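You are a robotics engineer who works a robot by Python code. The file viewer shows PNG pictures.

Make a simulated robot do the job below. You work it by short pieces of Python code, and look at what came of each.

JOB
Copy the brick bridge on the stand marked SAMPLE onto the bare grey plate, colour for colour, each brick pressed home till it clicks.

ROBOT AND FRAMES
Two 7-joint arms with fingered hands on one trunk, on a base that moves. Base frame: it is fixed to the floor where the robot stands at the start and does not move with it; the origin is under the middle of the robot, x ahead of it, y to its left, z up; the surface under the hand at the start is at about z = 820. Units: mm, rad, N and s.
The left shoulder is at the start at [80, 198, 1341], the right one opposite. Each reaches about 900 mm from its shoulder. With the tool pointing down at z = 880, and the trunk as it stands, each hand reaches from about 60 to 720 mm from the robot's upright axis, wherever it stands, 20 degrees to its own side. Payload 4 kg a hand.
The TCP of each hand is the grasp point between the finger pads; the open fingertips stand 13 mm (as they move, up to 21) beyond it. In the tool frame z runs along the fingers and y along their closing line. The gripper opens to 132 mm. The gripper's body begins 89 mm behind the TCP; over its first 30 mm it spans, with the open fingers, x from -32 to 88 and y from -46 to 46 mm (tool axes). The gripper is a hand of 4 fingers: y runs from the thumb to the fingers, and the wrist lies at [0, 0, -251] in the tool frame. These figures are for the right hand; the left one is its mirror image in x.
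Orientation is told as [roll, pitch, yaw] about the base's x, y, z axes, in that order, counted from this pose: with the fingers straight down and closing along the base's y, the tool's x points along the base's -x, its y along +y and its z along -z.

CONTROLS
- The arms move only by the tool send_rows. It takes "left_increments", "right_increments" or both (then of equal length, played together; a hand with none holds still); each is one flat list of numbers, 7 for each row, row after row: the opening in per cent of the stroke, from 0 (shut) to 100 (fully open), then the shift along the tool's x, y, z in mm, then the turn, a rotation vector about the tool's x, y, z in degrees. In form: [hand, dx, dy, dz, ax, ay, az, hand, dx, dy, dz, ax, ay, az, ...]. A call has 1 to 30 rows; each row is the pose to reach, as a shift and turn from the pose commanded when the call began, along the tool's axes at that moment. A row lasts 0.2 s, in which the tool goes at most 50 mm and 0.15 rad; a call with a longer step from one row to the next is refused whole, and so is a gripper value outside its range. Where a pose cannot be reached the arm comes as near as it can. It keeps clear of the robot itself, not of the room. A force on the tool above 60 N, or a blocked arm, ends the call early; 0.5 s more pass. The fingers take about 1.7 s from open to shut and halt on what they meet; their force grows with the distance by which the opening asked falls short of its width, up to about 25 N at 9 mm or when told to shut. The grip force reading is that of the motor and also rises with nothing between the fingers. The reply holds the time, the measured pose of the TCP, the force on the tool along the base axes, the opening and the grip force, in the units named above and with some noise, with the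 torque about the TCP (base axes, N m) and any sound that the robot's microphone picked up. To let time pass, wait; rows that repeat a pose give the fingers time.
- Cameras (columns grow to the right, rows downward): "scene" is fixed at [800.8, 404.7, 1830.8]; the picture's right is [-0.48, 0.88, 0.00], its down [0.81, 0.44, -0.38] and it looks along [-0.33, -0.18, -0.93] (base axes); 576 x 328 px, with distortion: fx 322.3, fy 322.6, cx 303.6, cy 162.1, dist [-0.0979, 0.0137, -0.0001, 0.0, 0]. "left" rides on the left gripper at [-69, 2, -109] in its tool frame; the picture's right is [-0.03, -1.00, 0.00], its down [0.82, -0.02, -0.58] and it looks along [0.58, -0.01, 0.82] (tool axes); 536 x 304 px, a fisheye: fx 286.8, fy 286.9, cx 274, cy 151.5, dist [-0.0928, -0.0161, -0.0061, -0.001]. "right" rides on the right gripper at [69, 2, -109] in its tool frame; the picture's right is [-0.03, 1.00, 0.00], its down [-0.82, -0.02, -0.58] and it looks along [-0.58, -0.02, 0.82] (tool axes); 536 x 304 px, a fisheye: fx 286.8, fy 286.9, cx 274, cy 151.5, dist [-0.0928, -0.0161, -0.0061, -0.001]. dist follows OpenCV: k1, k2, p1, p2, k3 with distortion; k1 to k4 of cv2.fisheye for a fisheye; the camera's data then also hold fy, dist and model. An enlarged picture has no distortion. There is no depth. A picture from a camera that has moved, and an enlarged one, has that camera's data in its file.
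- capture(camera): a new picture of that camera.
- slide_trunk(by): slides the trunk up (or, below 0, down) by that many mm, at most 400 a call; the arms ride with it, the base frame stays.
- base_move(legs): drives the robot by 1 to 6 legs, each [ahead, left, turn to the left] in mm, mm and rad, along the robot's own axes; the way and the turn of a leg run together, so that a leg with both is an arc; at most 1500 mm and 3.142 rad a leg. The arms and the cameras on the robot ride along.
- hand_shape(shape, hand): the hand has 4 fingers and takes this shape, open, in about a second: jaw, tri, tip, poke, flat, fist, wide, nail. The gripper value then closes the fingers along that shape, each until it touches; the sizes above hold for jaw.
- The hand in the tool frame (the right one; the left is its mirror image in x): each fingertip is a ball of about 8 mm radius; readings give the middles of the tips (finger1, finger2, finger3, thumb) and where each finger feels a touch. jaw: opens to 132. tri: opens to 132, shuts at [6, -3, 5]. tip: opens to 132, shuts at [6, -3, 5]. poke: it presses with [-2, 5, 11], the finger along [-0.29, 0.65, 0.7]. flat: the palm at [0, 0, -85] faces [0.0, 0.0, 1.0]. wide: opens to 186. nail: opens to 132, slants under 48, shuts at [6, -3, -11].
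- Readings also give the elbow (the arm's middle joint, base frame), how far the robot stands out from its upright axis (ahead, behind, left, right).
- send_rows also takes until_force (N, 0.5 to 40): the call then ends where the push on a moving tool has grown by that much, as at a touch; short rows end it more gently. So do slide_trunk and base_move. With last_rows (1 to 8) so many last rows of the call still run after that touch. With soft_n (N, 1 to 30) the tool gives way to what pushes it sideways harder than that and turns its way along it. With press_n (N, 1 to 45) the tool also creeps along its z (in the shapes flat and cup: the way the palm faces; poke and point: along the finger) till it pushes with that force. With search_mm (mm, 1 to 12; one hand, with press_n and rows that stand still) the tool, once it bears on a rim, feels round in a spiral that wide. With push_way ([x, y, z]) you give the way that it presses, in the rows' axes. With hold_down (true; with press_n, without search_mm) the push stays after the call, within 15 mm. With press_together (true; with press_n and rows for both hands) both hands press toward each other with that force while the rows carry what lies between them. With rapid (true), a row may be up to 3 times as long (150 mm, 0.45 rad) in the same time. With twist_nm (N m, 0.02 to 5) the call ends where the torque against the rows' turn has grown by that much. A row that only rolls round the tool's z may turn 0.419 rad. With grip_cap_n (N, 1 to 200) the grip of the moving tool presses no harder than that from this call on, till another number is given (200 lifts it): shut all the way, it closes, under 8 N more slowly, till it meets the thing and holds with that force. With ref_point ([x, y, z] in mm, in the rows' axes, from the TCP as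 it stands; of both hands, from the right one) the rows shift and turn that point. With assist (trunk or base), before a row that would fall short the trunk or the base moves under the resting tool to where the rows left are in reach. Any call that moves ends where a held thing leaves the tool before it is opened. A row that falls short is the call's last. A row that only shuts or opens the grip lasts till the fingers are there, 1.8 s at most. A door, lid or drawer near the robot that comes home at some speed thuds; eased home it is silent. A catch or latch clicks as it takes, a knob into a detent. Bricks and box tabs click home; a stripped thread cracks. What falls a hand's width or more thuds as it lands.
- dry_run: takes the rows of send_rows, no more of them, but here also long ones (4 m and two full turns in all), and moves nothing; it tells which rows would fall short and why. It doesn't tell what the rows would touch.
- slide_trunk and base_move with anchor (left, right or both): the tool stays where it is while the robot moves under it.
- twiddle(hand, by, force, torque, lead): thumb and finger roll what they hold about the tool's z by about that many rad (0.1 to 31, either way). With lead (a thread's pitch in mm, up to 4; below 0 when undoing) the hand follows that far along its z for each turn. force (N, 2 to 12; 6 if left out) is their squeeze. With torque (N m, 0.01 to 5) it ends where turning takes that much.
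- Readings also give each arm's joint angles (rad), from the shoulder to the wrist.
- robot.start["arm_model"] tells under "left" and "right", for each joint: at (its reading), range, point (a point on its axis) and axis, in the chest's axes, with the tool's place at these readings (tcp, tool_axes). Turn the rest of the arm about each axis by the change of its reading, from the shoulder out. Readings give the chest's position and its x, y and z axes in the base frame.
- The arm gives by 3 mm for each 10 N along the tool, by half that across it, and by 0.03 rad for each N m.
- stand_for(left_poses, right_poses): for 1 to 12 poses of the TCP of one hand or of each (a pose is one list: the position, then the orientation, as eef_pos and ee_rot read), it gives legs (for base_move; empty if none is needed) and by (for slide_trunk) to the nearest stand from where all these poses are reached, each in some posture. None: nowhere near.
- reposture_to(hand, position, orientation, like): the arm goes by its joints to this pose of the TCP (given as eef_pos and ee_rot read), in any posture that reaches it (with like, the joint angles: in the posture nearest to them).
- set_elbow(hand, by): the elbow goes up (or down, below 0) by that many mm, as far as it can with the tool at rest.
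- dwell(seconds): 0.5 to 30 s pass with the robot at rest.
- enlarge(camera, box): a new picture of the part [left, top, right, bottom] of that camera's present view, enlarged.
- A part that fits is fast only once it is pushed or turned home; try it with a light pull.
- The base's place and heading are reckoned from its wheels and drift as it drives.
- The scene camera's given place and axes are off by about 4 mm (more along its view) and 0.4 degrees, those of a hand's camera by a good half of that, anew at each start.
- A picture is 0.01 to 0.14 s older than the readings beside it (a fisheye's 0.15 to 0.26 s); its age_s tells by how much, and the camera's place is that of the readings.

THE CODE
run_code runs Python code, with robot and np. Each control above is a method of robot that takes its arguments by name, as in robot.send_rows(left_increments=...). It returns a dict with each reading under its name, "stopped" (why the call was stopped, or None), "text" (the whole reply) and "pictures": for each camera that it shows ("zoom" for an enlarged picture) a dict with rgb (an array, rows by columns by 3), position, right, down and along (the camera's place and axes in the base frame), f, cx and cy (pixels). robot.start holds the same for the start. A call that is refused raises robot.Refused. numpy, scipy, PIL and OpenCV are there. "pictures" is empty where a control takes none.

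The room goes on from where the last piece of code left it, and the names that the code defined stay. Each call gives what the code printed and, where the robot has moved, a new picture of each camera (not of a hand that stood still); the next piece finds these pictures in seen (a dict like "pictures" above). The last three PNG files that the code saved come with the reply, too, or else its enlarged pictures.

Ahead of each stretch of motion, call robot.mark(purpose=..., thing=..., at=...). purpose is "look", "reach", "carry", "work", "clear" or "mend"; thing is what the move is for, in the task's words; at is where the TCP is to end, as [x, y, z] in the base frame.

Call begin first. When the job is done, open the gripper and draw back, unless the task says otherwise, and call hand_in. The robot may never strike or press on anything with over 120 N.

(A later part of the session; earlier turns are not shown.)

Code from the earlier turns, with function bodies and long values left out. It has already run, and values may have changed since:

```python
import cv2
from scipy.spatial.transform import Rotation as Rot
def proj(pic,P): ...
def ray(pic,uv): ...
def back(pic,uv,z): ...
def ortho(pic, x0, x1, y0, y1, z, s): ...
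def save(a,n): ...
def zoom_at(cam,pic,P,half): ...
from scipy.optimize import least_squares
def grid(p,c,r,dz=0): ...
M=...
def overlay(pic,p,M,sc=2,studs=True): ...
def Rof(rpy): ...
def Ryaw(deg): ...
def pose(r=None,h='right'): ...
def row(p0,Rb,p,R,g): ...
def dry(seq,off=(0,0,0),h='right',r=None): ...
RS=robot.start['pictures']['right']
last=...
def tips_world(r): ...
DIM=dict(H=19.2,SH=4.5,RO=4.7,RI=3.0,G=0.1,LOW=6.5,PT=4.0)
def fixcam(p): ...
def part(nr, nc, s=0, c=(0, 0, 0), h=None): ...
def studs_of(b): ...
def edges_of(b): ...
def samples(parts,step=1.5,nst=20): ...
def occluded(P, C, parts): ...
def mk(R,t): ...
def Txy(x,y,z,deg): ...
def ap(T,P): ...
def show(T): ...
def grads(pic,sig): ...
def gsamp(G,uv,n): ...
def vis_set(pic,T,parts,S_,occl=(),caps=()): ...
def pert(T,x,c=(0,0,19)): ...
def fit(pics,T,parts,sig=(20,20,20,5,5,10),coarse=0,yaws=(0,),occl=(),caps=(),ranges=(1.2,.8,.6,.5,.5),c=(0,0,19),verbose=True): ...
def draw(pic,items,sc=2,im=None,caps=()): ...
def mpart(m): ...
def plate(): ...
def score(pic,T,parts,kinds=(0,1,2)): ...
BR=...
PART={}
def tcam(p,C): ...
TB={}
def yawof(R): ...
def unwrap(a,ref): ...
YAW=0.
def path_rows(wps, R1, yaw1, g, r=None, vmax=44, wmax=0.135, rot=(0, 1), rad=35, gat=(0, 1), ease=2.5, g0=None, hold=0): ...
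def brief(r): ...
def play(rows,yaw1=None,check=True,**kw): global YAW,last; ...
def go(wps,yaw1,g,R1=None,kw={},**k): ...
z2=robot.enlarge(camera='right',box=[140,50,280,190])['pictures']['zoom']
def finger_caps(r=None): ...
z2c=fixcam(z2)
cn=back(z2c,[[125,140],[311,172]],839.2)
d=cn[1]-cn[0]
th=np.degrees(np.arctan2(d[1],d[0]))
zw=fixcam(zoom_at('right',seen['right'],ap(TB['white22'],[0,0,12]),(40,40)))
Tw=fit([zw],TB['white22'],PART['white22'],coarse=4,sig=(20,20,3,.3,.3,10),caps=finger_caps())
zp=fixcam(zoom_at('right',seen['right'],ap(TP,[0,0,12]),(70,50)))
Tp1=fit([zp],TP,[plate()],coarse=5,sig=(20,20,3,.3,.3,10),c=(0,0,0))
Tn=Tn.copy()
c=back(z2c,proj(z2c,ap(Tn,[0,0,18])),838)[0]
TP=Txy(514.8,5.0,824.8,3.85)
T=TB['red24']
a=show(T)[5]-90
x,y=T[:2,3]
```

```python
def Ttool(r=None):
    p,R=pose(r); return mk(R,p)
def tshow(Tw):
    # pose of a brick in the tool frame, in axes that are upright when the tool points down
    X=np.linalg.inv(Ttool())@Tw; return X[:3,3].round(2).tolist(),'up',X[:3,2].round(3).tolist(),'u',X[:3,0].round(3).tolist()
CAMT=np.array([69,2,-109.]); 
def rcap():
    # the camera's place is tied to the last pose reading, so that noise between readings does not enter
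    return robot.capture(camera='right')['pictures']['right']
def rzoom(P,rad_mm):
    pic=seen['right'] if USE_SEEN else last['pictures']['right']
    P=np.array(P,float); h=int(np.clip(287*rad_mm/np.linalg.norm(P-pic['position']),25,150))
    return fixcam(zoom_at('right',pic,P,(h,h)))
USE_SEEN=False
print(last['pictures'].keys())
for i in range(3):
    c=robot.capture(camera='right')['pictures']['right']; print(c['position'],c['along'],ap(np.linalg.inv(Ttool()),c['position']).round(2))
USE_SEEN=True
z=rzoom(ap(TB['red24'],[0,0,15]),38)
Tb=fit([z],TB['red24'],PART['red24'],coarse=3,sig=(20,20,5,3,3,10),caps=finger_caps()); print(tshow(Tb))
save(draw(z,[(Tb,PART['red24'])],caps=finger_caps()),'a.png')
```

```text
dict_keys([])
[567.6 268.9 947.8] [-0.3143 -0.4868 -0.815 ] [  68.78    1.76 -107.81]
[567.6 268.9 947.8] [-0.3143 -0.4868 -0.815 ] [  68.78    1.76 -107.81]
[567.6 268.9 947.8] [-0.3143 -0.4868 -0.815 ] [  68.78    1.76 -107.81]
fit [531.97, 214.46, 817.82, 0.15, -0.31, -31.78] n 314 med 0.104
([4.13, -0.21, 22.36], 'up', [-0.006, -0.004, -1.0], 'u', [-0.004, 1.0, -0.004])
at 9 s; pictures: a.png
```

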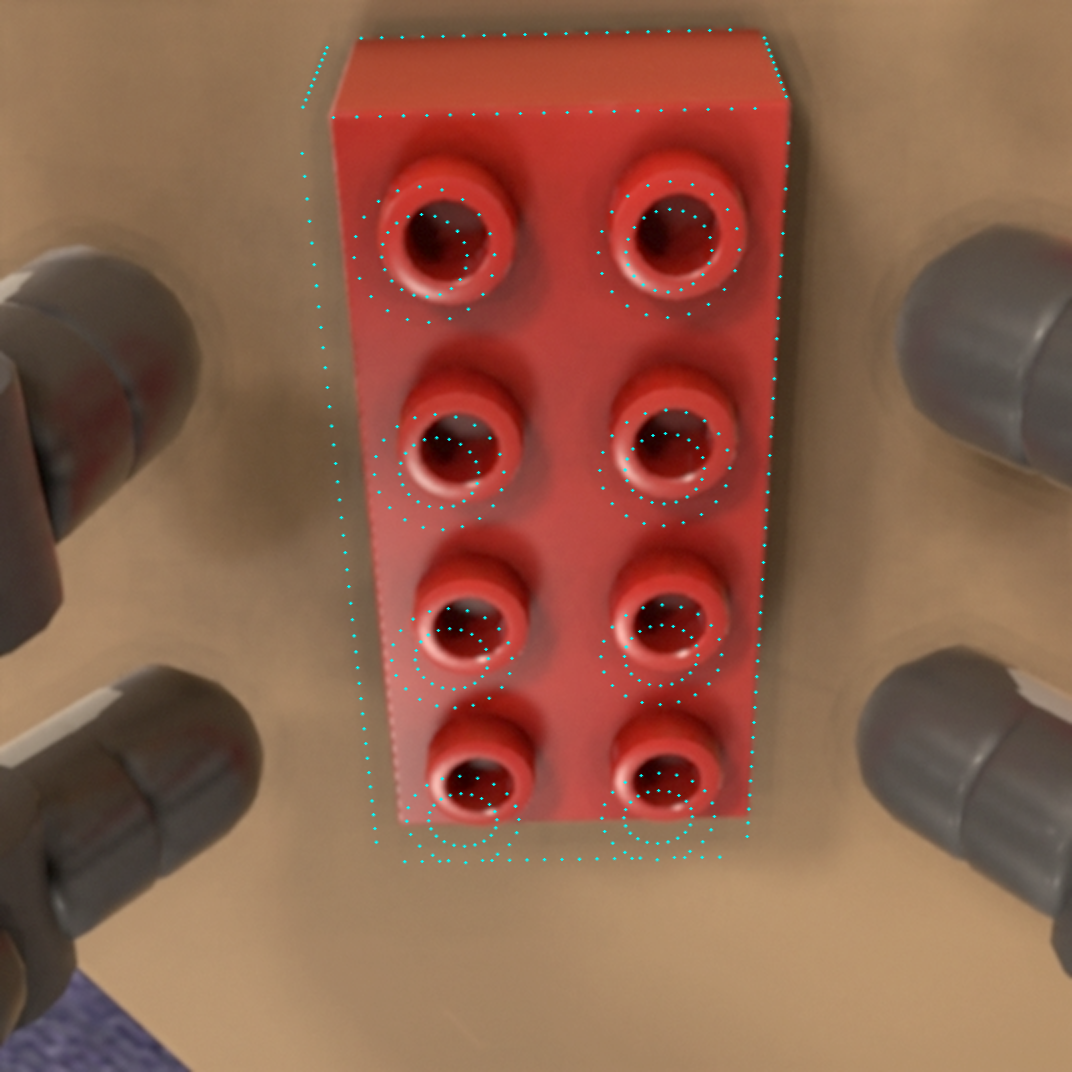

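```python
def pnp(pic,L,uv,T,sc=2,free=(1,1,1,1,1,1)):
    uv=(np.array(uv,float)+.5)/sc-.5; fr=np.array(free,bool)
    def full(x):
        y=np.zeros(6); y[fr]=x; return pert(T,y)
    f=least_squares(lambda x:(proj(pic,ap(full(x),L))-uv).ravel(),np.zeros(fr.sum())); print('pnp',show(full(f.x)),'max px',abs(f.fun).max().round(2)); return full(f.x)
L=np.array([(u,v,23.2) for v in (24,8,-8,-24) for u in (-8,8)])
Tq=pnp(z,L,[(444,240),(678,234),(459,448),(674,443),(470,626),(669,622),(479,784),(666,780)],Tb); print(tshow(Tq))
print({k:v for k,v in z.items() if k!='rgb'})
im=draw(z,[(Tq,PART['red24'])])
def draw_tips(z,im,sc=2):
    for t in tips_world(last):
        d=t-z['position']; d/=np.linalg.norm(d); a=np.cross(d,[1,0,0]); a/=np.linalg.norm(a); b=np.cross(d,a); th=np.linspace(0,2*np.pi,60)[:,None]
        for q in proj(z,t+8*(np.cos(th)*a+np.sin(th)*b))*sc: cv2.circle(im,tuple(q.round().astype(int)),1,(0,255,0),-1)
    return im
save(draw_tips(z,im),'a.png')
```

```text
pnp [532.13, 212.96, 811.49, 0.3, 0.04, -31.68] max px 0.63
([2.96, 0.71, 28.7], 'up', [-0.008, 0.002, -1.0], 'u', [-0.002, 1.0, 0.002])
{'position': array([566.7512 , 269.0634 , 948.02976]), 'right': array([ 0.8381, -0.5454,  0.0025]), 'down': array([-0.4458, -0.6823,  0.5794]), 'along': array([-0.3143, -0.4868, -0.815 ]), 'f': 847.1, 'cx': 275.0, 'cy': 345.8, 'age_s': 0.229}
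at 9 s; pictures: a.png
```

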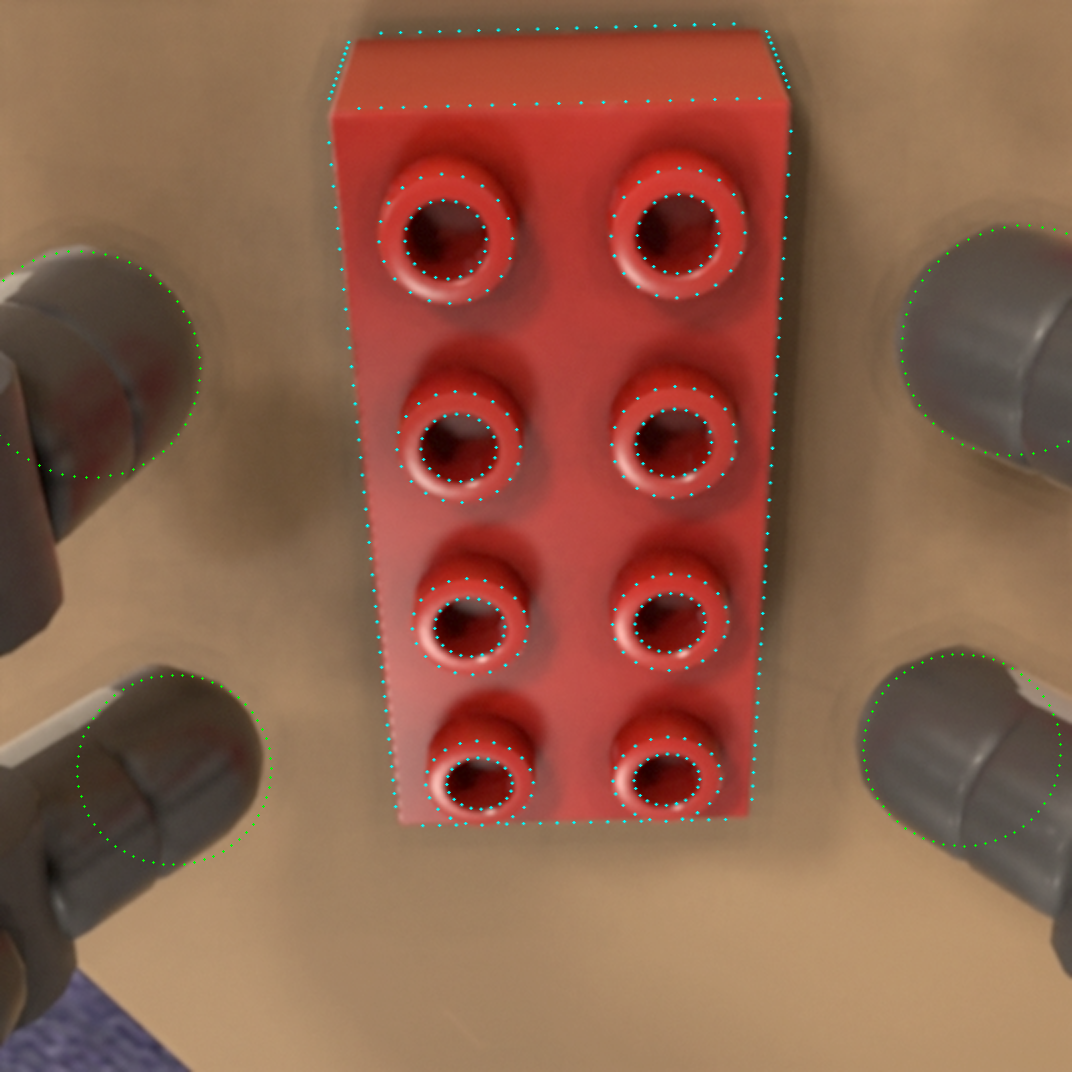

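```python
import time
for k in range(2):
    c=robot.capture(camera='right'); print(c['text'],c['taken'],c['pictures']['right']['age_s'],np.abs(c['pictures']['right']['rgb'].astype(int)-seen['right']['rgb']).mean())
    z=rzoom(ap(TB['red24'],[0,0,15]),38)
    Tb=fit([z],Tq,PART['red24'],coarse=1,sig=(20,20,9,3,3,10),caps=finger_caps())
    time.sleep(.6)
zp=fixcam(robot.enlarge(camera='right',box=[280,200,420,304])['pictures']['zoom'])
save(draw(zp,[(TP,[plate()])]),'b.png')
```

```text
taken  0.229 5.0170508477350095
fit [531.74, 212.27, 810.55, -0.31, 0.11, -31.73] n 473 med 0.075
taken  0.229 4.264833316967793
fit [531.75, 212.27, 810.54, -0.29, 0.1, -31.72] n 472 med 0.075
at 9 s; pictures: b.png
```

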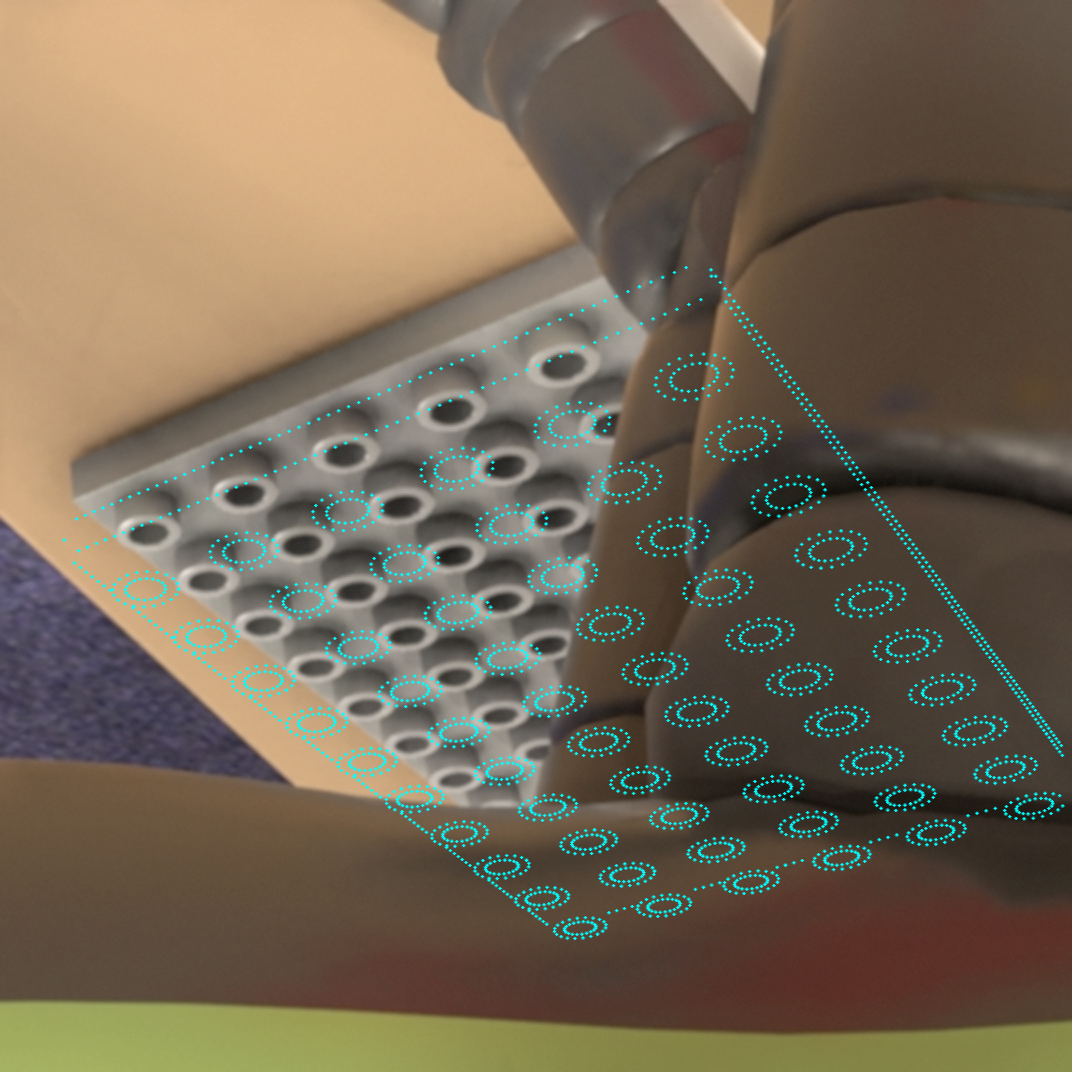

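```python
last=robot.send_rows(right_increments=[34,2.2,.6,1.0,0,0,0, 0,2.2,.6,1.0,0,0,0]); brief(last)
```

```text
t 10.6 stop None pos [532.2, 213.8, 839.6] rot [ 6.0000e-02 -6.0000e-02 -1.2158e+02] F [-0.2, 0.2, 0.9] w 27.3 gf 24.6 
 tips [[17.5, 20.8, 5.4], [-18.4, 20.8, 3.2], [-17.7, -19.8, 5.7], [18.1, -20.1, 3.9]] j [0.005, -0.162, 0.298, 1.799, 2.15, 2.506, 2.7] elb [233.8, 215.0, 1016.8]
  > right_touch: [[18.6, 16.9, 4.4], [-18.3, 15.7, 4.7], [-17.9, -16.3, 5.0], [18.0, -14.6, 4.2]]
  > right joints allow a turn about the tool's z of: [0.349, -5.934]
at 11 s; pictures: scene, right
```

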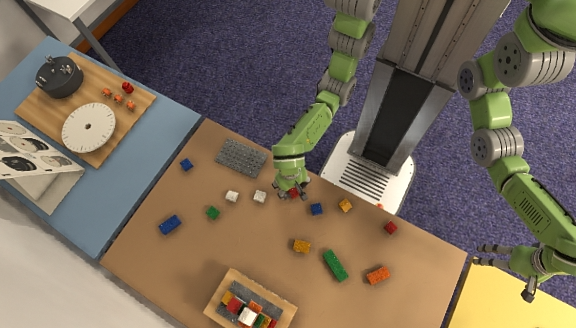

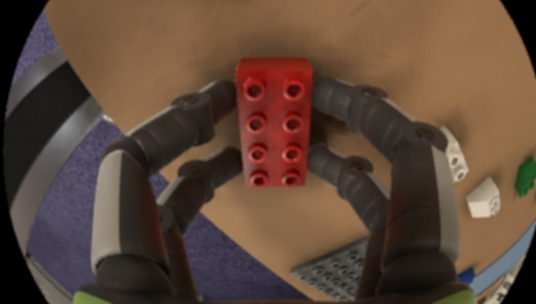

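```python
z=rzoom(ap(TB['red24'],[0,0,15]),38)
T0=Txy(531.7,212.3,820,-31.7)
Tb=fit([z],T0,PART['red24'],coarse=2,sig=(20,20,5,3,3,10),caps=finger_caps(),ranges=(2,1.5,1.2,.8,.6,.5,.5)); print(tshow(Tb))
save(draw_tips(z,draw(z,[(Tb,PART['red24'])],caps=finger_caps())),'a.png')
```

```text
fit [531.09, 212.97, 817.88, -0.27, 0.33, -32.52] n 426 med 0.074
([-1.27, -0.53, 21.72], 'up', [0.004, 0.007, -1.0], 'u', [-0.016, 1.0, 0.007])
at 11 s; pictures: a.png
```

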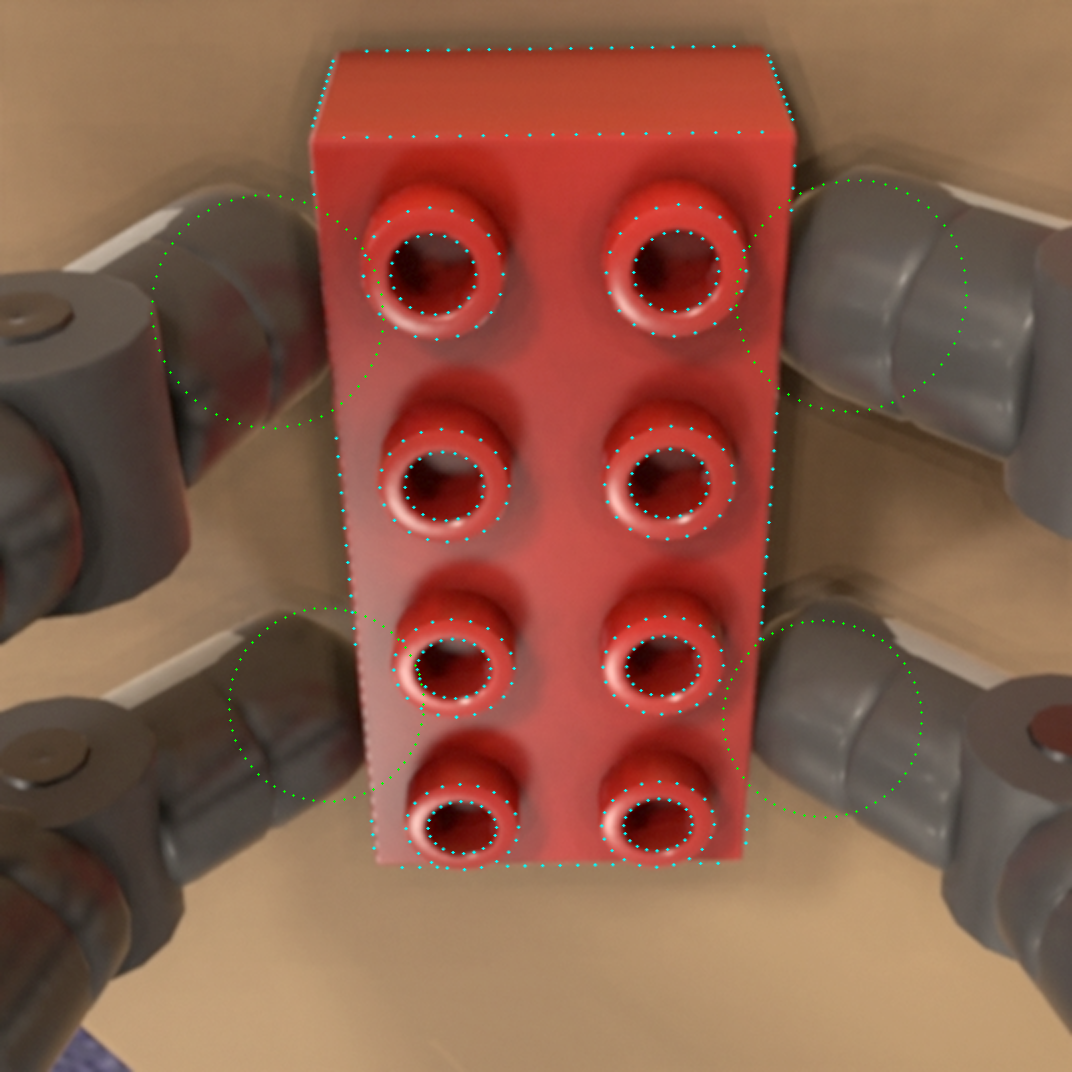

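```python
DIM['G']=0.2
def path_rows(wps,R1,yaw1,g,r=None,vmax=44,wmax=.135,rot=(0,1),rad=35,gat=(0,1),g0=None,head=(.25,.6),tail=(.65,.35,.12,.004)):
    p0,Rb=pose(r); y0=unwrap(yawof(Rb),YAW)
    pts=[p0]+[np.array(w,float) for w in wps]; dense=[pts[0]]
    for i in range(1,len(pts)-1):
        a,b,c=pts[i-1:i+2]; la=np.linalg.norm(b-a); lc=np.linalg.norm(c-b)
        ra=min(rad,la*(.6 if i==1 else .5)); rc=min(rad,lc*(.6 if i==len(pts)-2 else .5))
        s=b+(a-b)/la*ra; e=b+(c-b)/lc*rc
        dense+=[(1-t)**2*s+2*t*(1-t)*b+t*t*e for t in np.linspace(0,1,12)]
    dense=np.array(dense+[pts[-1]]); L=np.r_[0,np.cumsum(np.linalg.norm(np.diff(dense,axis=0),axis=1)+1e-6)]
    u=np.linspace(0,1,400); P=np.stack([np.interp(u*L[-1],L,dense[:,k]) for k in range(3)],1)
    def ramp(a,b):
        w=np.clip(np.minimum(u-a,b-u)/(.15*(b-a)),0,1); w=np.cumsum(w); return w/w[-1]
    f=ramp(*rot); Y=y0+(yaw1-y0)*f
    t0=Rot.from_matrix(Ryaw(y0).T@Rb).as_rotvec(); t1=Rot.from_matrix(Ryaw(yaw1).T@R1).as_rotvec()
    dt=np.maximum(np.linalg.norm(np.diff(P,axis=0),axis=1)/vmax,np.hypot(np.radians(np.diff(Y)),np.diff(f)*np.linalg.norm(t1-t0))/wmax); Tm=np.r_[0,np.cumsum(dt)]
    v=np.r_[head,np.ones(max(0,int(np.ceil(Tm[-1]-sum(head)-sum(tail))))),tail]
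    rows=[]; g0=g if g0 is None else g0; fg=ramp(*gat)
    for t in np.cumsum(v)/v.sum()*Tm[-1]:
        ui=np.interp(t,Tm,u); fi=np.interp(ui,u,f); p=[np.interp(ui,u,P[:,k]) for k in range(3)]
        R=Ryaw(y0+(yaw1-y0)*fi)@Rot.from_rotvec(t0+(t1-t0)*fi).as_matrix()
        rows.append((np.array(p),R,g0+(g-g0)*np.interp(ui,u,fg)))
    return rows
MM=dict(yslope=M[0],blue22b=M[1],red24=M[2],white22=M[3],y23=M[4],g26=M[5],rslope=M[6],o24=M[7],blue22a=M[8],wslope=M[9])
def target(n,TPl=None): return (TP if TPl is None else TPl)@mk(np.eye(3),mpart(MM[n])['c'])
def tool_for(n,X,up=0,TPl=None):
    T=target(n,TPl)@np.linalg.inv(X); T[2,3]+=up; return T
Tb=fit([z],Tb,PART['red24'],sig=(20,20,5,3,3,10),caps=finger_caps()); X=np.linalg.inv(Ttool())@Tb; print(tshow(Tb))
Tt=tool_for('red24',X,13); p=pose()[0]; q=Tt[:3,3]; print(q,yawof(Tt[:3,:3]))
robot.mark(purpose='carry',thing='red 2x4 brick',at=(q-[0,0,13]).tolist())
go([p+[0,0,42],[q[0],q[1],p[2]+44],q],yawof(Tt[:3,:3]),0,R1=Tt[:3,:3],rot=(.1,.85),rad=30,vmax=36)
```

```text
fit [531.21, 213.18, 818.16, -0.07, 0.35, -32.53] n 426 med 0.051
([-1.03, -0.54, 21.44], 'up', [0.0, 0.007, -1.0], 'u', [-0.017, 1.0, 0.007])
[511.87968432  53.94361223 859.244491  ] -85.20201756985597
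rows 11
t 13.1 stop None pos [512.3, 53.4, 858.2] rot [  0.52   0.11 -85.31] F [-0.8, -0.3, -0.5] w 27.6 gf 25.2 
 tips [[17.7, 22.1, 5.4], [-18.4, 20.8, 3.2], [-17.5, -19.9, 4.0], [17.7, -19.0, 4.6]] j [0.485, -0.253, 0.6, 1.576, 2.185, 2.471, 1.614] elb [244.5, 191.1, 1037.4]
  > right_touch: [[18.3, 16.9, 5.0], [-17.3, 16.1, 4.0], [-19.3, -14.8, 4.6], [18.2, -14.7, 3.8]]
  > right joints allow a turn about the tool's z of: [1.571, -4.887]
at 13 s; pictures: scene, right
```

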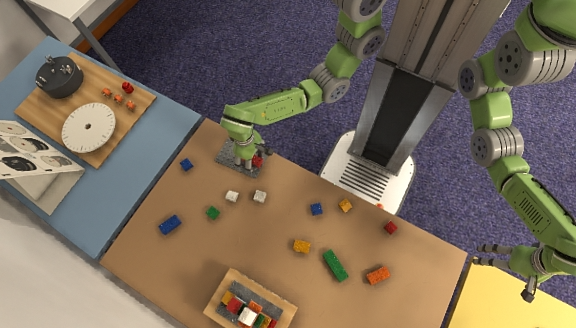

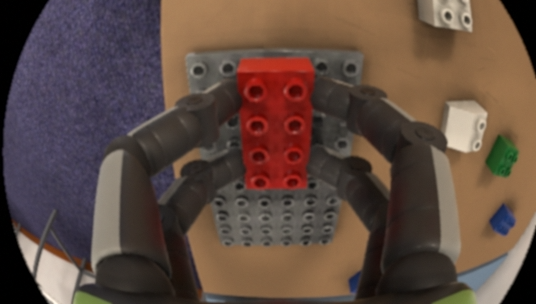

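```python
placed=[]
def built(): return [plate()]+[mpart(MM[k]) for k in placed]
def measure(n,X,rad=62,coarse=4,psig=(20,20,3,.5,.5,5),dy=0):
    Tb=Ttool()@X; caps=finger_caps()
    zb=rzoom(ap(Tb,[0,0,15]),max(26,PART[n][0]['nc']*8+8,PART[n][0]['nr']*8+8))
    Tb=fit([zb],Tb,PART[n],coarse=1.4,sig=(5,5,3,5,5,5),caps=caps,ranges=(1.5,1.2,.8,.6,.5,.5))
    zp=fixcam(robot.enlarge(camera='right',box=[130,0,430,300])['pictures']['zoom'])
    zq=rzoom(target(n)[:3,3],rad)
    Tp=fit([zp,zq],TP,built(),coarse=coarse,sig=psig,c=mpart(MM[n])['c'],occl=[(Tb,PART[n])],caps=caps,ranges=(1.5,1.2,.8,.6,.5,.5))
    print('in hand',tshow(Tb)); print('brick in target frame',show(np.linalg.inv(target(n,Tp))@Tb))
    save(np.hstack([draw(zb,[(Tb,PART[n]),(Tp,built())],sc=1.5,caps=caps),draw(zp,[(Tb,PART[n]),(Tp,built())],sc=1.5,caps=caps)]),'a.png')
    return np.linalg.inv(Ttool())@Tb,Tp
X,Tp=measure('red24',X)
```

```text
fit [511.55, 52.38, 839.52, -0.16, 0.02, 3.8] n 435 med 0.052
fit [514.81, 4.26, 825.59, -0.21, 0.03, 3.91] n 2532 med 0.092
in hand ([-0.99, -1.0, 18.67], 'up', [0.005, 0.009, -1.0], 'u', [-0.015, 1.0, 0.009])
brick in target frame [0.02, 0.18, 14.11, 0.05, -0.01, -0.11]
at 13 s; pictures: a.png
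```

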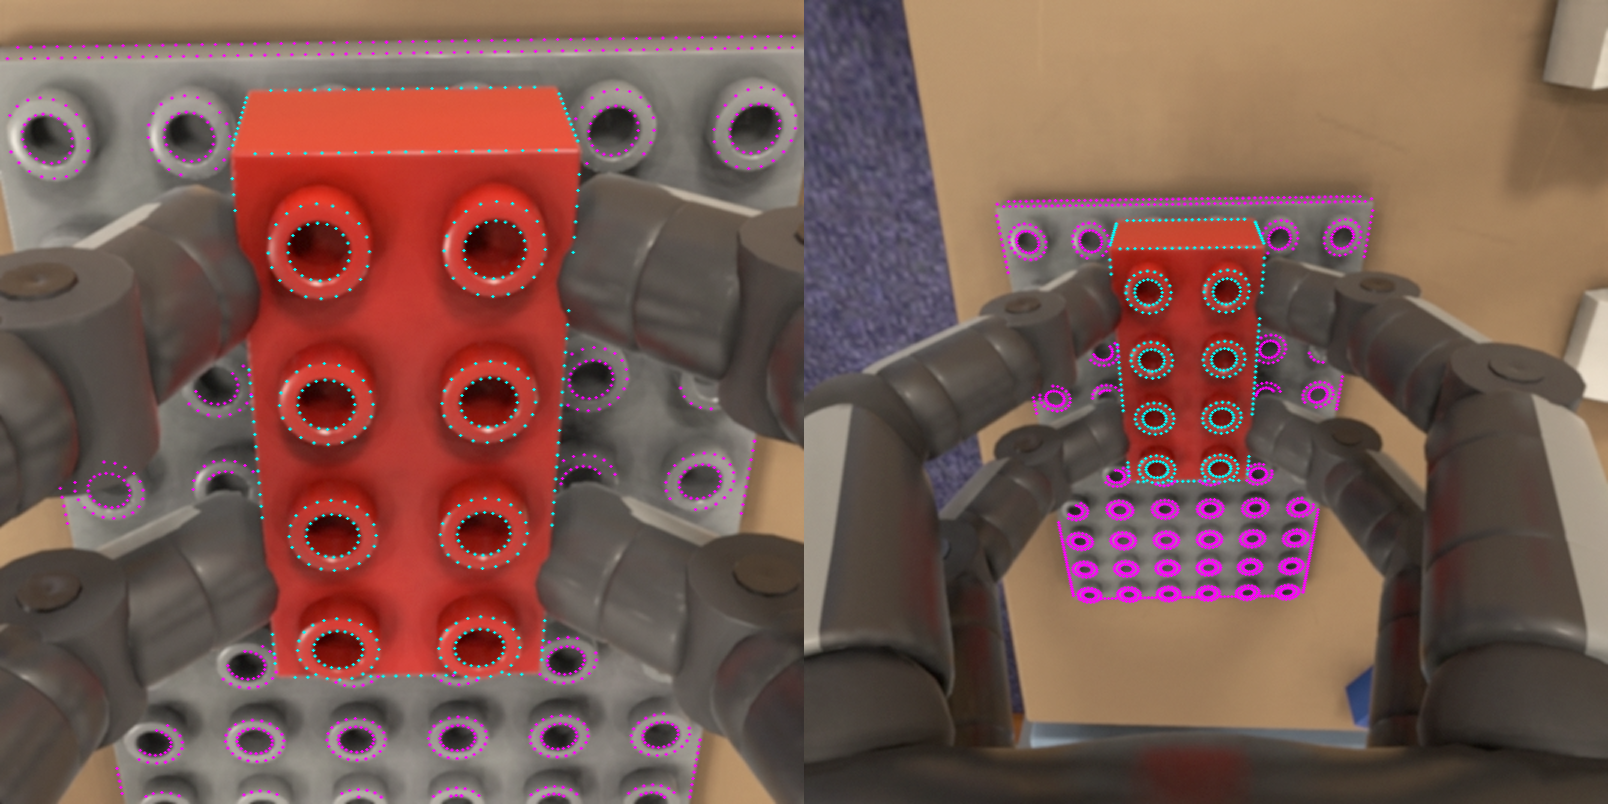

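```python
def line_rows(T1,fr,g=0):
    p0,Rb=pose(); rv=Rot.from_matrix(Rb.T@T1[:3,:3]).as_rotvec(); d=T1[:3,3]-p0; rows=[]
    for fl,fz in fr: rows.append((p0+d*[fl,fl,fz],Rb@Rot.from_rotvec(rv*fl).as_matrix(),g))
    return rows
TP=Txy(*Tp[:3,3],show(Tp)[5])
Tt=tool_for('red24',X,-1.0,Tp); print(Tt[:3,3])
robot.mark(purpose='work',thing='red 2x4 brick',at=(Tt[:3,3]+[0,0,1]).tolist())
r=play(line_rows(Tt,[(.7,.2),(1,.45),(1,.62),(1,.76),(1,.88),(1,1),(1,1)]),until_force=4); print(r['right_wrist_torque'])
```

```text
[512.28612539  53.18968084 843.09270603]
t 14.9 stop stopped in row 7 (right hand): the force on the tool changed by as much as was asked; the commanded pose now lies on the row's line, as far along as the tool got pos [512.4, 54.5, 847.9] rot [  0.52   0.11 -85.31] F [0.5, 0.5, 1.4] w 28.0 gf 24.5 
 tips [[17.7, 22.1, 5.4], [-18.4, 20.8, 3.2], [-17.5, -19.9, 4.0], [17.7, -19.0, 4.6]] j [0.485, -0.241, 0.56, 1.578, 2.222, 2.421, 1.653] elb [241.6, 194.1, 1038.0]
  > right_touch: [[18.6, 17.6, 5.5], [-18.1, 15.9, 4.2], [-18.6, -15.0, 4.2], [17.9, -15.3, 3.6]]
  > right joints allow a turn about the tool's z of: [1.396, -4.887]
  > stopped in row 7 (right hand): the force on the tool changed by as much as was asked; the commanded pose now lies on the row's line, as far along as the tool got
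[0.0, -0.03, 0.04]
at 15 s; pictures: scene, right
```

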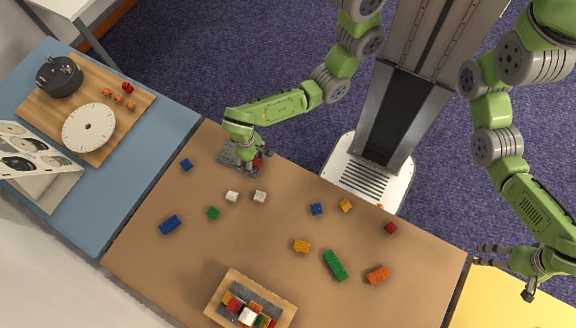

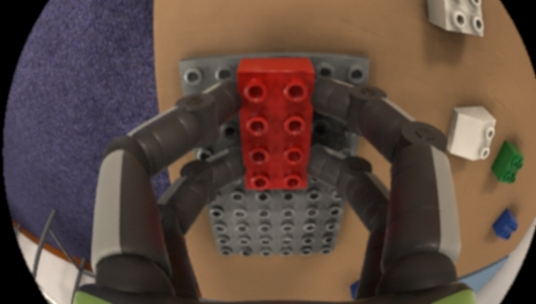

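```python
X,Tp=measure('red24',X,coarse=2)
```

```text
fit [510.4, 53.12, 828.07, -0.07, 0.11, 3.67] n 435 med 0.051
fit [513.32, 5.63, 824.86, 0.16, 0.16, 3.67] n 2873 med 0.096
in hand ([-1.25, -2.28, 19.8], 'up', [0.003, 0.011, -1.0], 'u', [-0.018, 1.0, 0.011])
brick in target frame [0.11, -0.41, 3.08, -0.23, -0.05, 0.01]
at 15 s; pictures: a.png
```

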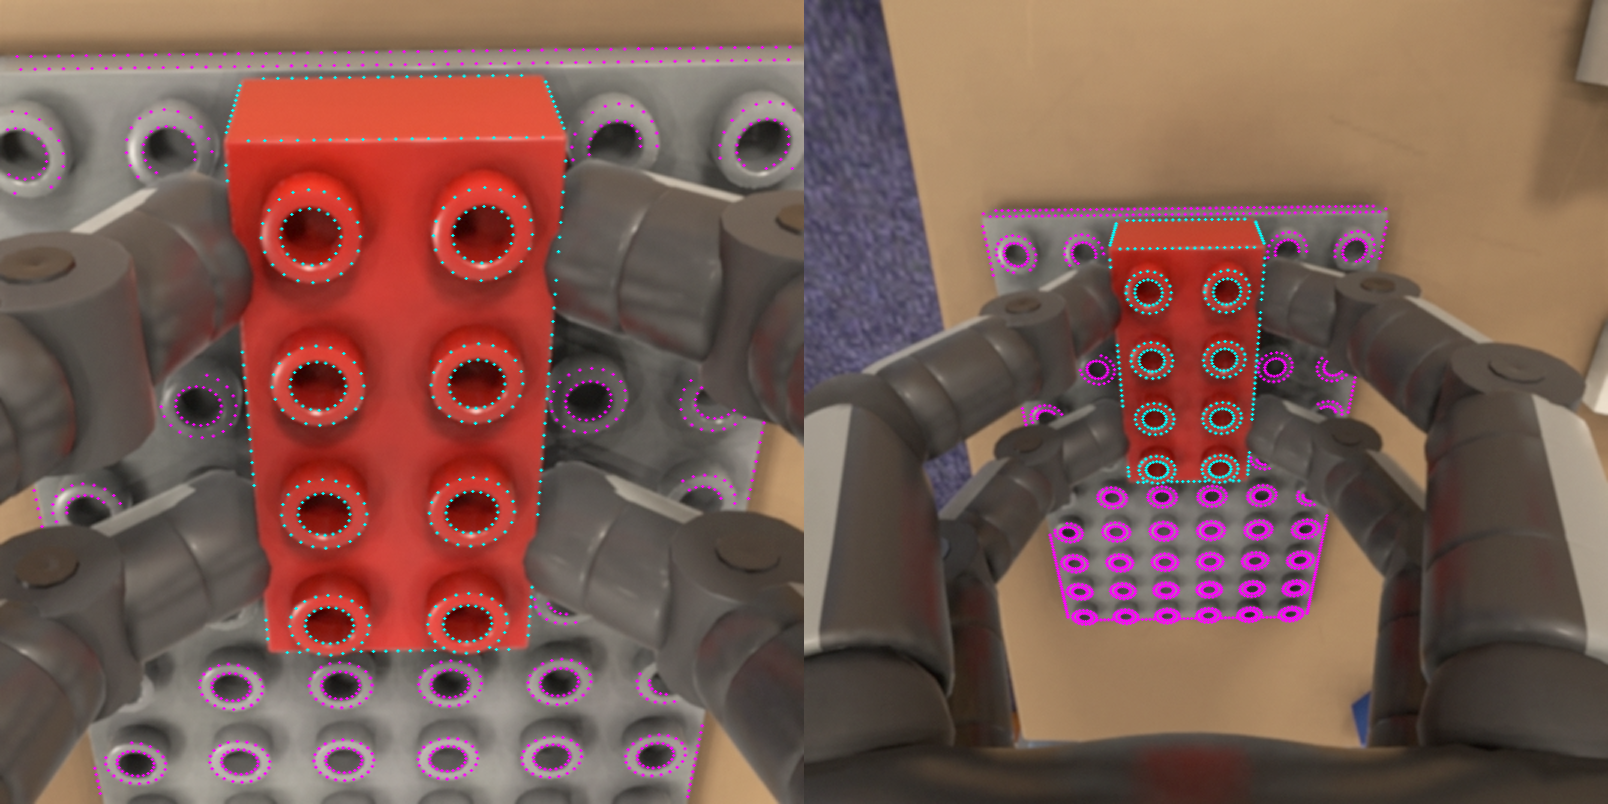

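```python
last=robot.send_rows(right_increments=[0,0,0,0,0,0,0]*7,press_n=22); brief(last); print(last['right_wrist_torque'])
```

```text
t 16.6 stop None pos [511.3, 53.2, 843.4] rot [  0.8   -0.4  -85.43] F [-5.0, 0.9, 20.3] w 28.7 gf 24.6 
 tips [[17.3, 20.9, 4.1], [-18.4, 20.8, 3.2], [-17.5, -19.9, 4.0], [18.2, -20.2, 4.0]] j [0.485, -0.227, 0.534, 1.576, 2.246, 2.386, 1.679] elb [243.9, 192.9, 1034.7]
  > right_mean force: [-3.16, 0.64, 16.31]
  > right_touch: [[17.7, 16.7, 4.4], [-18.0, 16.2, 3.2], [-18.3, -15.9, 3.9], [19.0, -15.4, 4.5]]
  > right joints allow a turn about the tool's z of: [1.396, -4.887]
  > heard: click
[0.07, 0.16, -0.04]
at 17 s; pictures: scene, right
```

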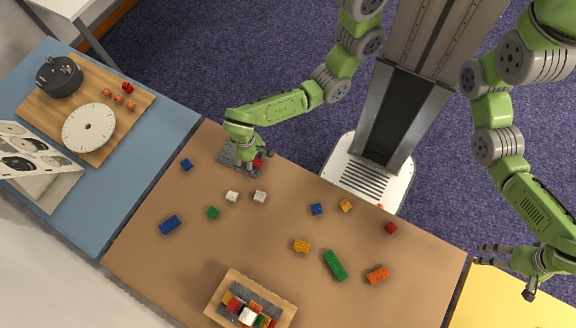

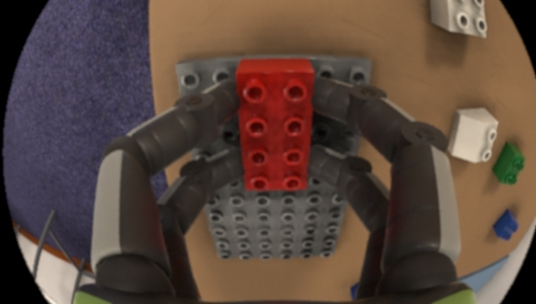

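```python
X,Tp=measure('red24',X,coarse=2)
```

```text
fit [511.39, 51.88, 824.72, -0.25, 0.07, 3.69] n 430 med 0.073
fit [514.35, 4.61, 824.95, 0.18, 0.21, 3.68] n 2879 med 0.097
in hand ([-1.19, -0.28, 18.69], 'up', [-0.003, 0.015, -1.0], 'u', [-0.015, 1.0, 0.015])
brick in target frame [0.08, -0.63, -0.38, -0.43, -0.15, 0.01]
at 17 s; pictures: a.png
```

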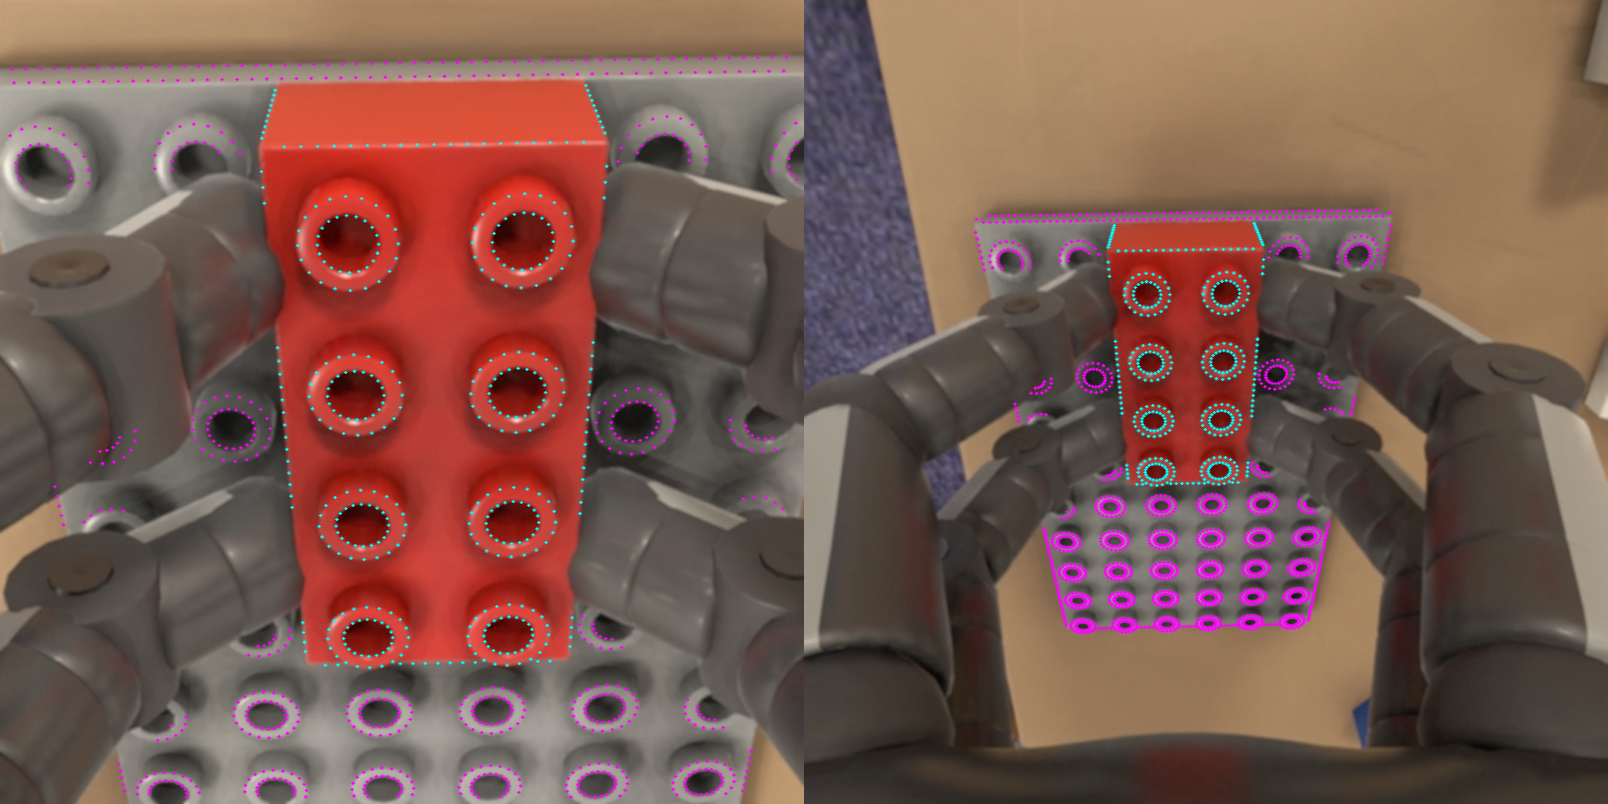

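```python
last=robot.send_rows(right_increments=[0,0,0,-.8,0,0,0, 0,0,0,-1.5,0,0,0]); brief(last)
```

```text
t 17.1 stop None pos [511.2, 53.2, 843.5] rot [  0.8   -0.4  -85.43] F [-4.4, 0.6, 18.8] w 28.7 gf 24.7 
 tips [[17.3, 20.9, 4.1], [-18.4, 20.8, 3.2], [-17.5, -19.9, 4.0], [18.2, -20.2, 4.0]] j [0.485, -0.225, 0.536, 1.574, 2.244, 2.388, 1.677] elb [243.9, 192.9, 1034.7]
  > right_touch: [[17.6, 16.5, 4.3], [-18.1, 15.9, 4.6], [-18.6, -15.1, 3.9], [18.2, -15.3, 4.4]]
  > right joints allow a turn about the tool's z of: [1.396, -4.887]
at 17 s; pictures: scene
```

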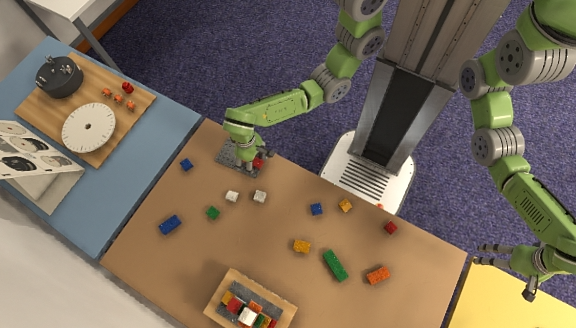

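```python
last=robot.send_rows(right_increments=sum([[0,0,0,-d,0,0,0] for d in (3,5.5,6.5,6.5)],[])); brief(last)
```

```text
t 18.0 stop None pos [511.1, 53.2, 843.9] rot [  0.63  -0.11 -85.31] F [2.5, 1.0, 5.9] w 28.3 gf 25.1 
 tips [[17.3, 20.9, 4.1], [-18.4, 20.8, 3.2], [-17.5, -19.9, 4.0], [17.7, -18.5, 3.3]] j [0.485, -0.236, 0.545, 1.581, 2.236, 2.402, 1.669] elb [239.6, 192.0, 1035.4]
  > right_touch: [[17.5, 17.0, 4.7], [-18.4, 14.9, 3.8], [-17.9, -15.2, 3.0], [18.0, -15.4, 4.6]]
  > right joints allow a turn about the tool's z of: [1.396, -4.887]
at 18 s; pictures: scene
```

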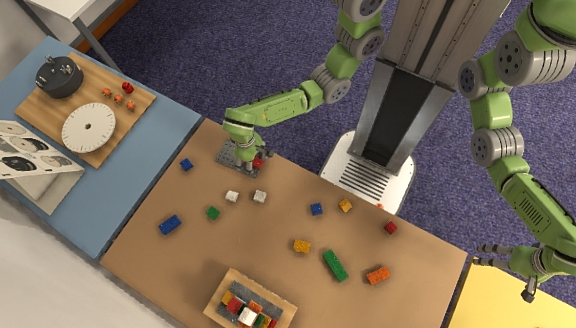

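```python
last=robot.send_rows(right_increments=sum([[0,0,0,-d,0,0,0] for d in (3,4.5,4.5)],[])); brief(last)
```

```text
t 18.9 stop None pos [511.2, 53.0, 847.9] rot [  0.34  -0.11 -85.26] F [0.0, -0.2, -0.8] w 28.3 gf 24.7 
 tips [[17.3, 20.9, 4.1], [-18.4, 20.8, 3.2], [-17.5, -19.9, 4.0], [18.2, -20.9, 4.4]] j [0.489, -0.239, 0.559, 1.58, 2.222, 2.421, 1.649] elb [242.1, 195.1, 1036.4]
  > right_touch: [[17.5, 16.7, 3.5], [-18.1, 15.6, 4.1], [-18.3, -15.1, 3.3], [18.3, -15.2, 4.6]]
  > right joints allow a turn about the tool's z of: [1.396, -4.887]
at 19 s; pictures: scene, right
```

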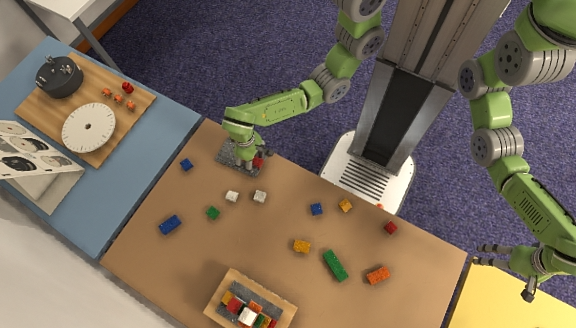

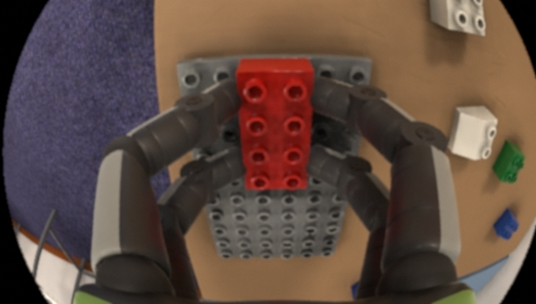

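```python
X,Tp=measure('red24',X,coarse=2,psig=(20,20,6,3,3,5))
zz=robot.enlarge(camera='scene',box=[205,130,290,185])
```

```text
fit [510.64, 51.13, 828.24, -0.03, 0.1, 3.83] n 429 med 0.073
fit [513.73, 3.83, 828.26, 0.4, 0.2, 3.8] n 2838 med 0.097
in hand ([-1.78, -0.84, 19.66], 'up', [-0.001, 0.008, -1.0], 'u', [-0.016, 1.0, 0.008])
brick in target frame [0.04, -0.61, -0.35, -0.43, -0.1, 0.03]
at 19 s; pictures: a.png
```

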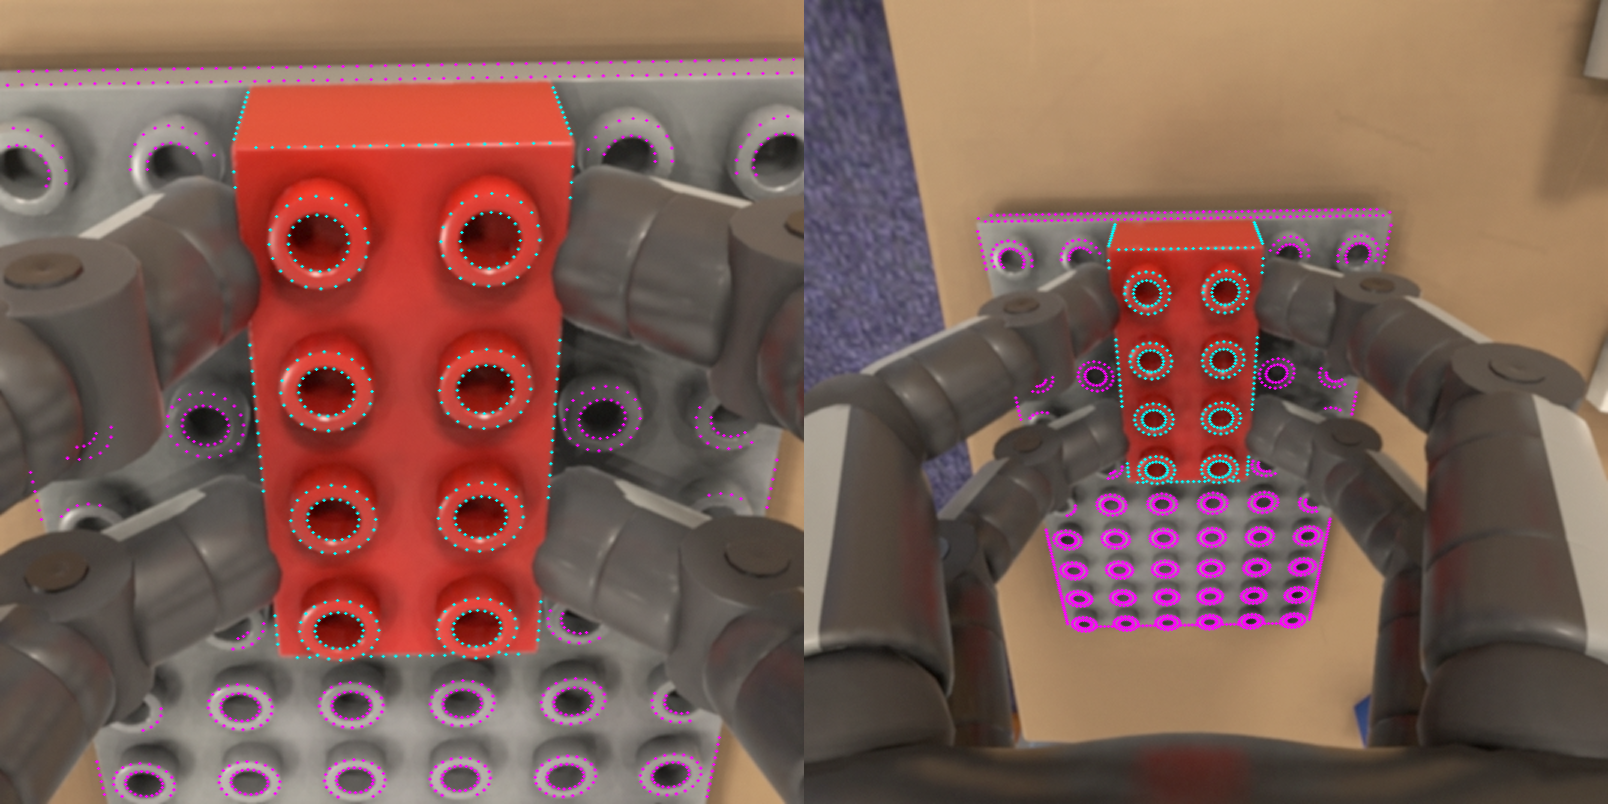

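```python
MR=np.array([[-0.0250,0.9997,0.0],[-0.816,-0.0204,-0.5778],[-0.5776,-0.0145,0.8162]]); U,_,V=np.linalg.svd(MR); MR=U@V
print((np.array([seen['right'][k] for k in ('right','down','along')])@pose()[1]).round(4))
def fixcam(p):
    p=dict(p); t,R=pose()
    p['right'],p['down'],p['along']=(R@MR[0],R@MR[1],R@MR[2])
    p['position']=t+R@np.array([69.1,1.9,-108.6])-0.8*p['right']+0.4*p['down']; return p
def rzoom(P,rad_mm):
    pic=fixcam(RS); P=np.array(P,float); h=int(np.clip(287*rad_mm/np.linalg.norm(P-pic['position']),25,150))
    return fixcam(zoom_at('right',pic,P,(h,h)))
for n in BR:
    if n!='red24': TB[n]=TB[n].copy(); TB[n][:2,3]+=[1.8,2.5]
TP=Txy(514,4.2,824.8,3.8); placed.append('red24')
robot.mark(purpose='clear',thing='red 2x4 brick',at=[511,53,885])
last=robot.send_rows(right_increments=[0,0,0,2.5,0,0,0, 0,0,0,3.8,0,0,0, 37,0,0,3.8,0,0,0]); brief(last)
T=TB['y23']; a=show(T)[5]-90; x,y=T[:2,3]; p=pose()[0]
robot.mark(purpose='reach',thing='yellow 2x3 brick',at=[x,y,838])
go([p+[0,0,55],[x,y,905],[x,y,874]],a,38,g0=37,rot=(.15,.85))
```

```text
[[-0.0281  0.9996 -0.0027]
 [-0.8172 -0.0245 -0.5758]
 [-0.5757 -0.014   0.8175]]
t 20.8 stop None pos [512.2, 53.4, 842.6] rot [  0.34  -0.11 -85.26] F [0.6, 0.7, -0.3] w 49.7 gf 0.1 
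 tips [[17.9, 33.1, 5.2], [-18.2, 32.4, 5.0], [-17.7, -32.6, 4.5], [18.1, -32.3, 4.8]] j [0.485, -0.232, 0.539, 1.578, 2.239, 2.398, 1.67] elb [242.5, 192.1, 1036.2]
  > right_touch: [-, -, -, [23.3, -35.7, 13.3]]
  > right joints allow a turn about the tool's z of: [1.396, -4.887]
rows 13
t 23.7 stop None pos [683.3, 327.1, 876.1] rot [ 1.7e-01  6.0e-02 -7.5e+01] F [0.1, 0.0, 0.6] w 49.9 gf 0.0 
 tips [[17.9, 33.1, 5.2], [-18.1, 32.4, 5.3], [-18.3, -32.7, 6.4], [17.9, -33.3, 5.4]] j [-0.227, 0.368, 0.265, 1.225, 2.265, 2.353, 2.231] elb [384.2, 256.3, 1077.1]
  > right joints allow a turn about the tool's z of: [0.698, -5.411]
at 24 s; pictures: scene, right
```

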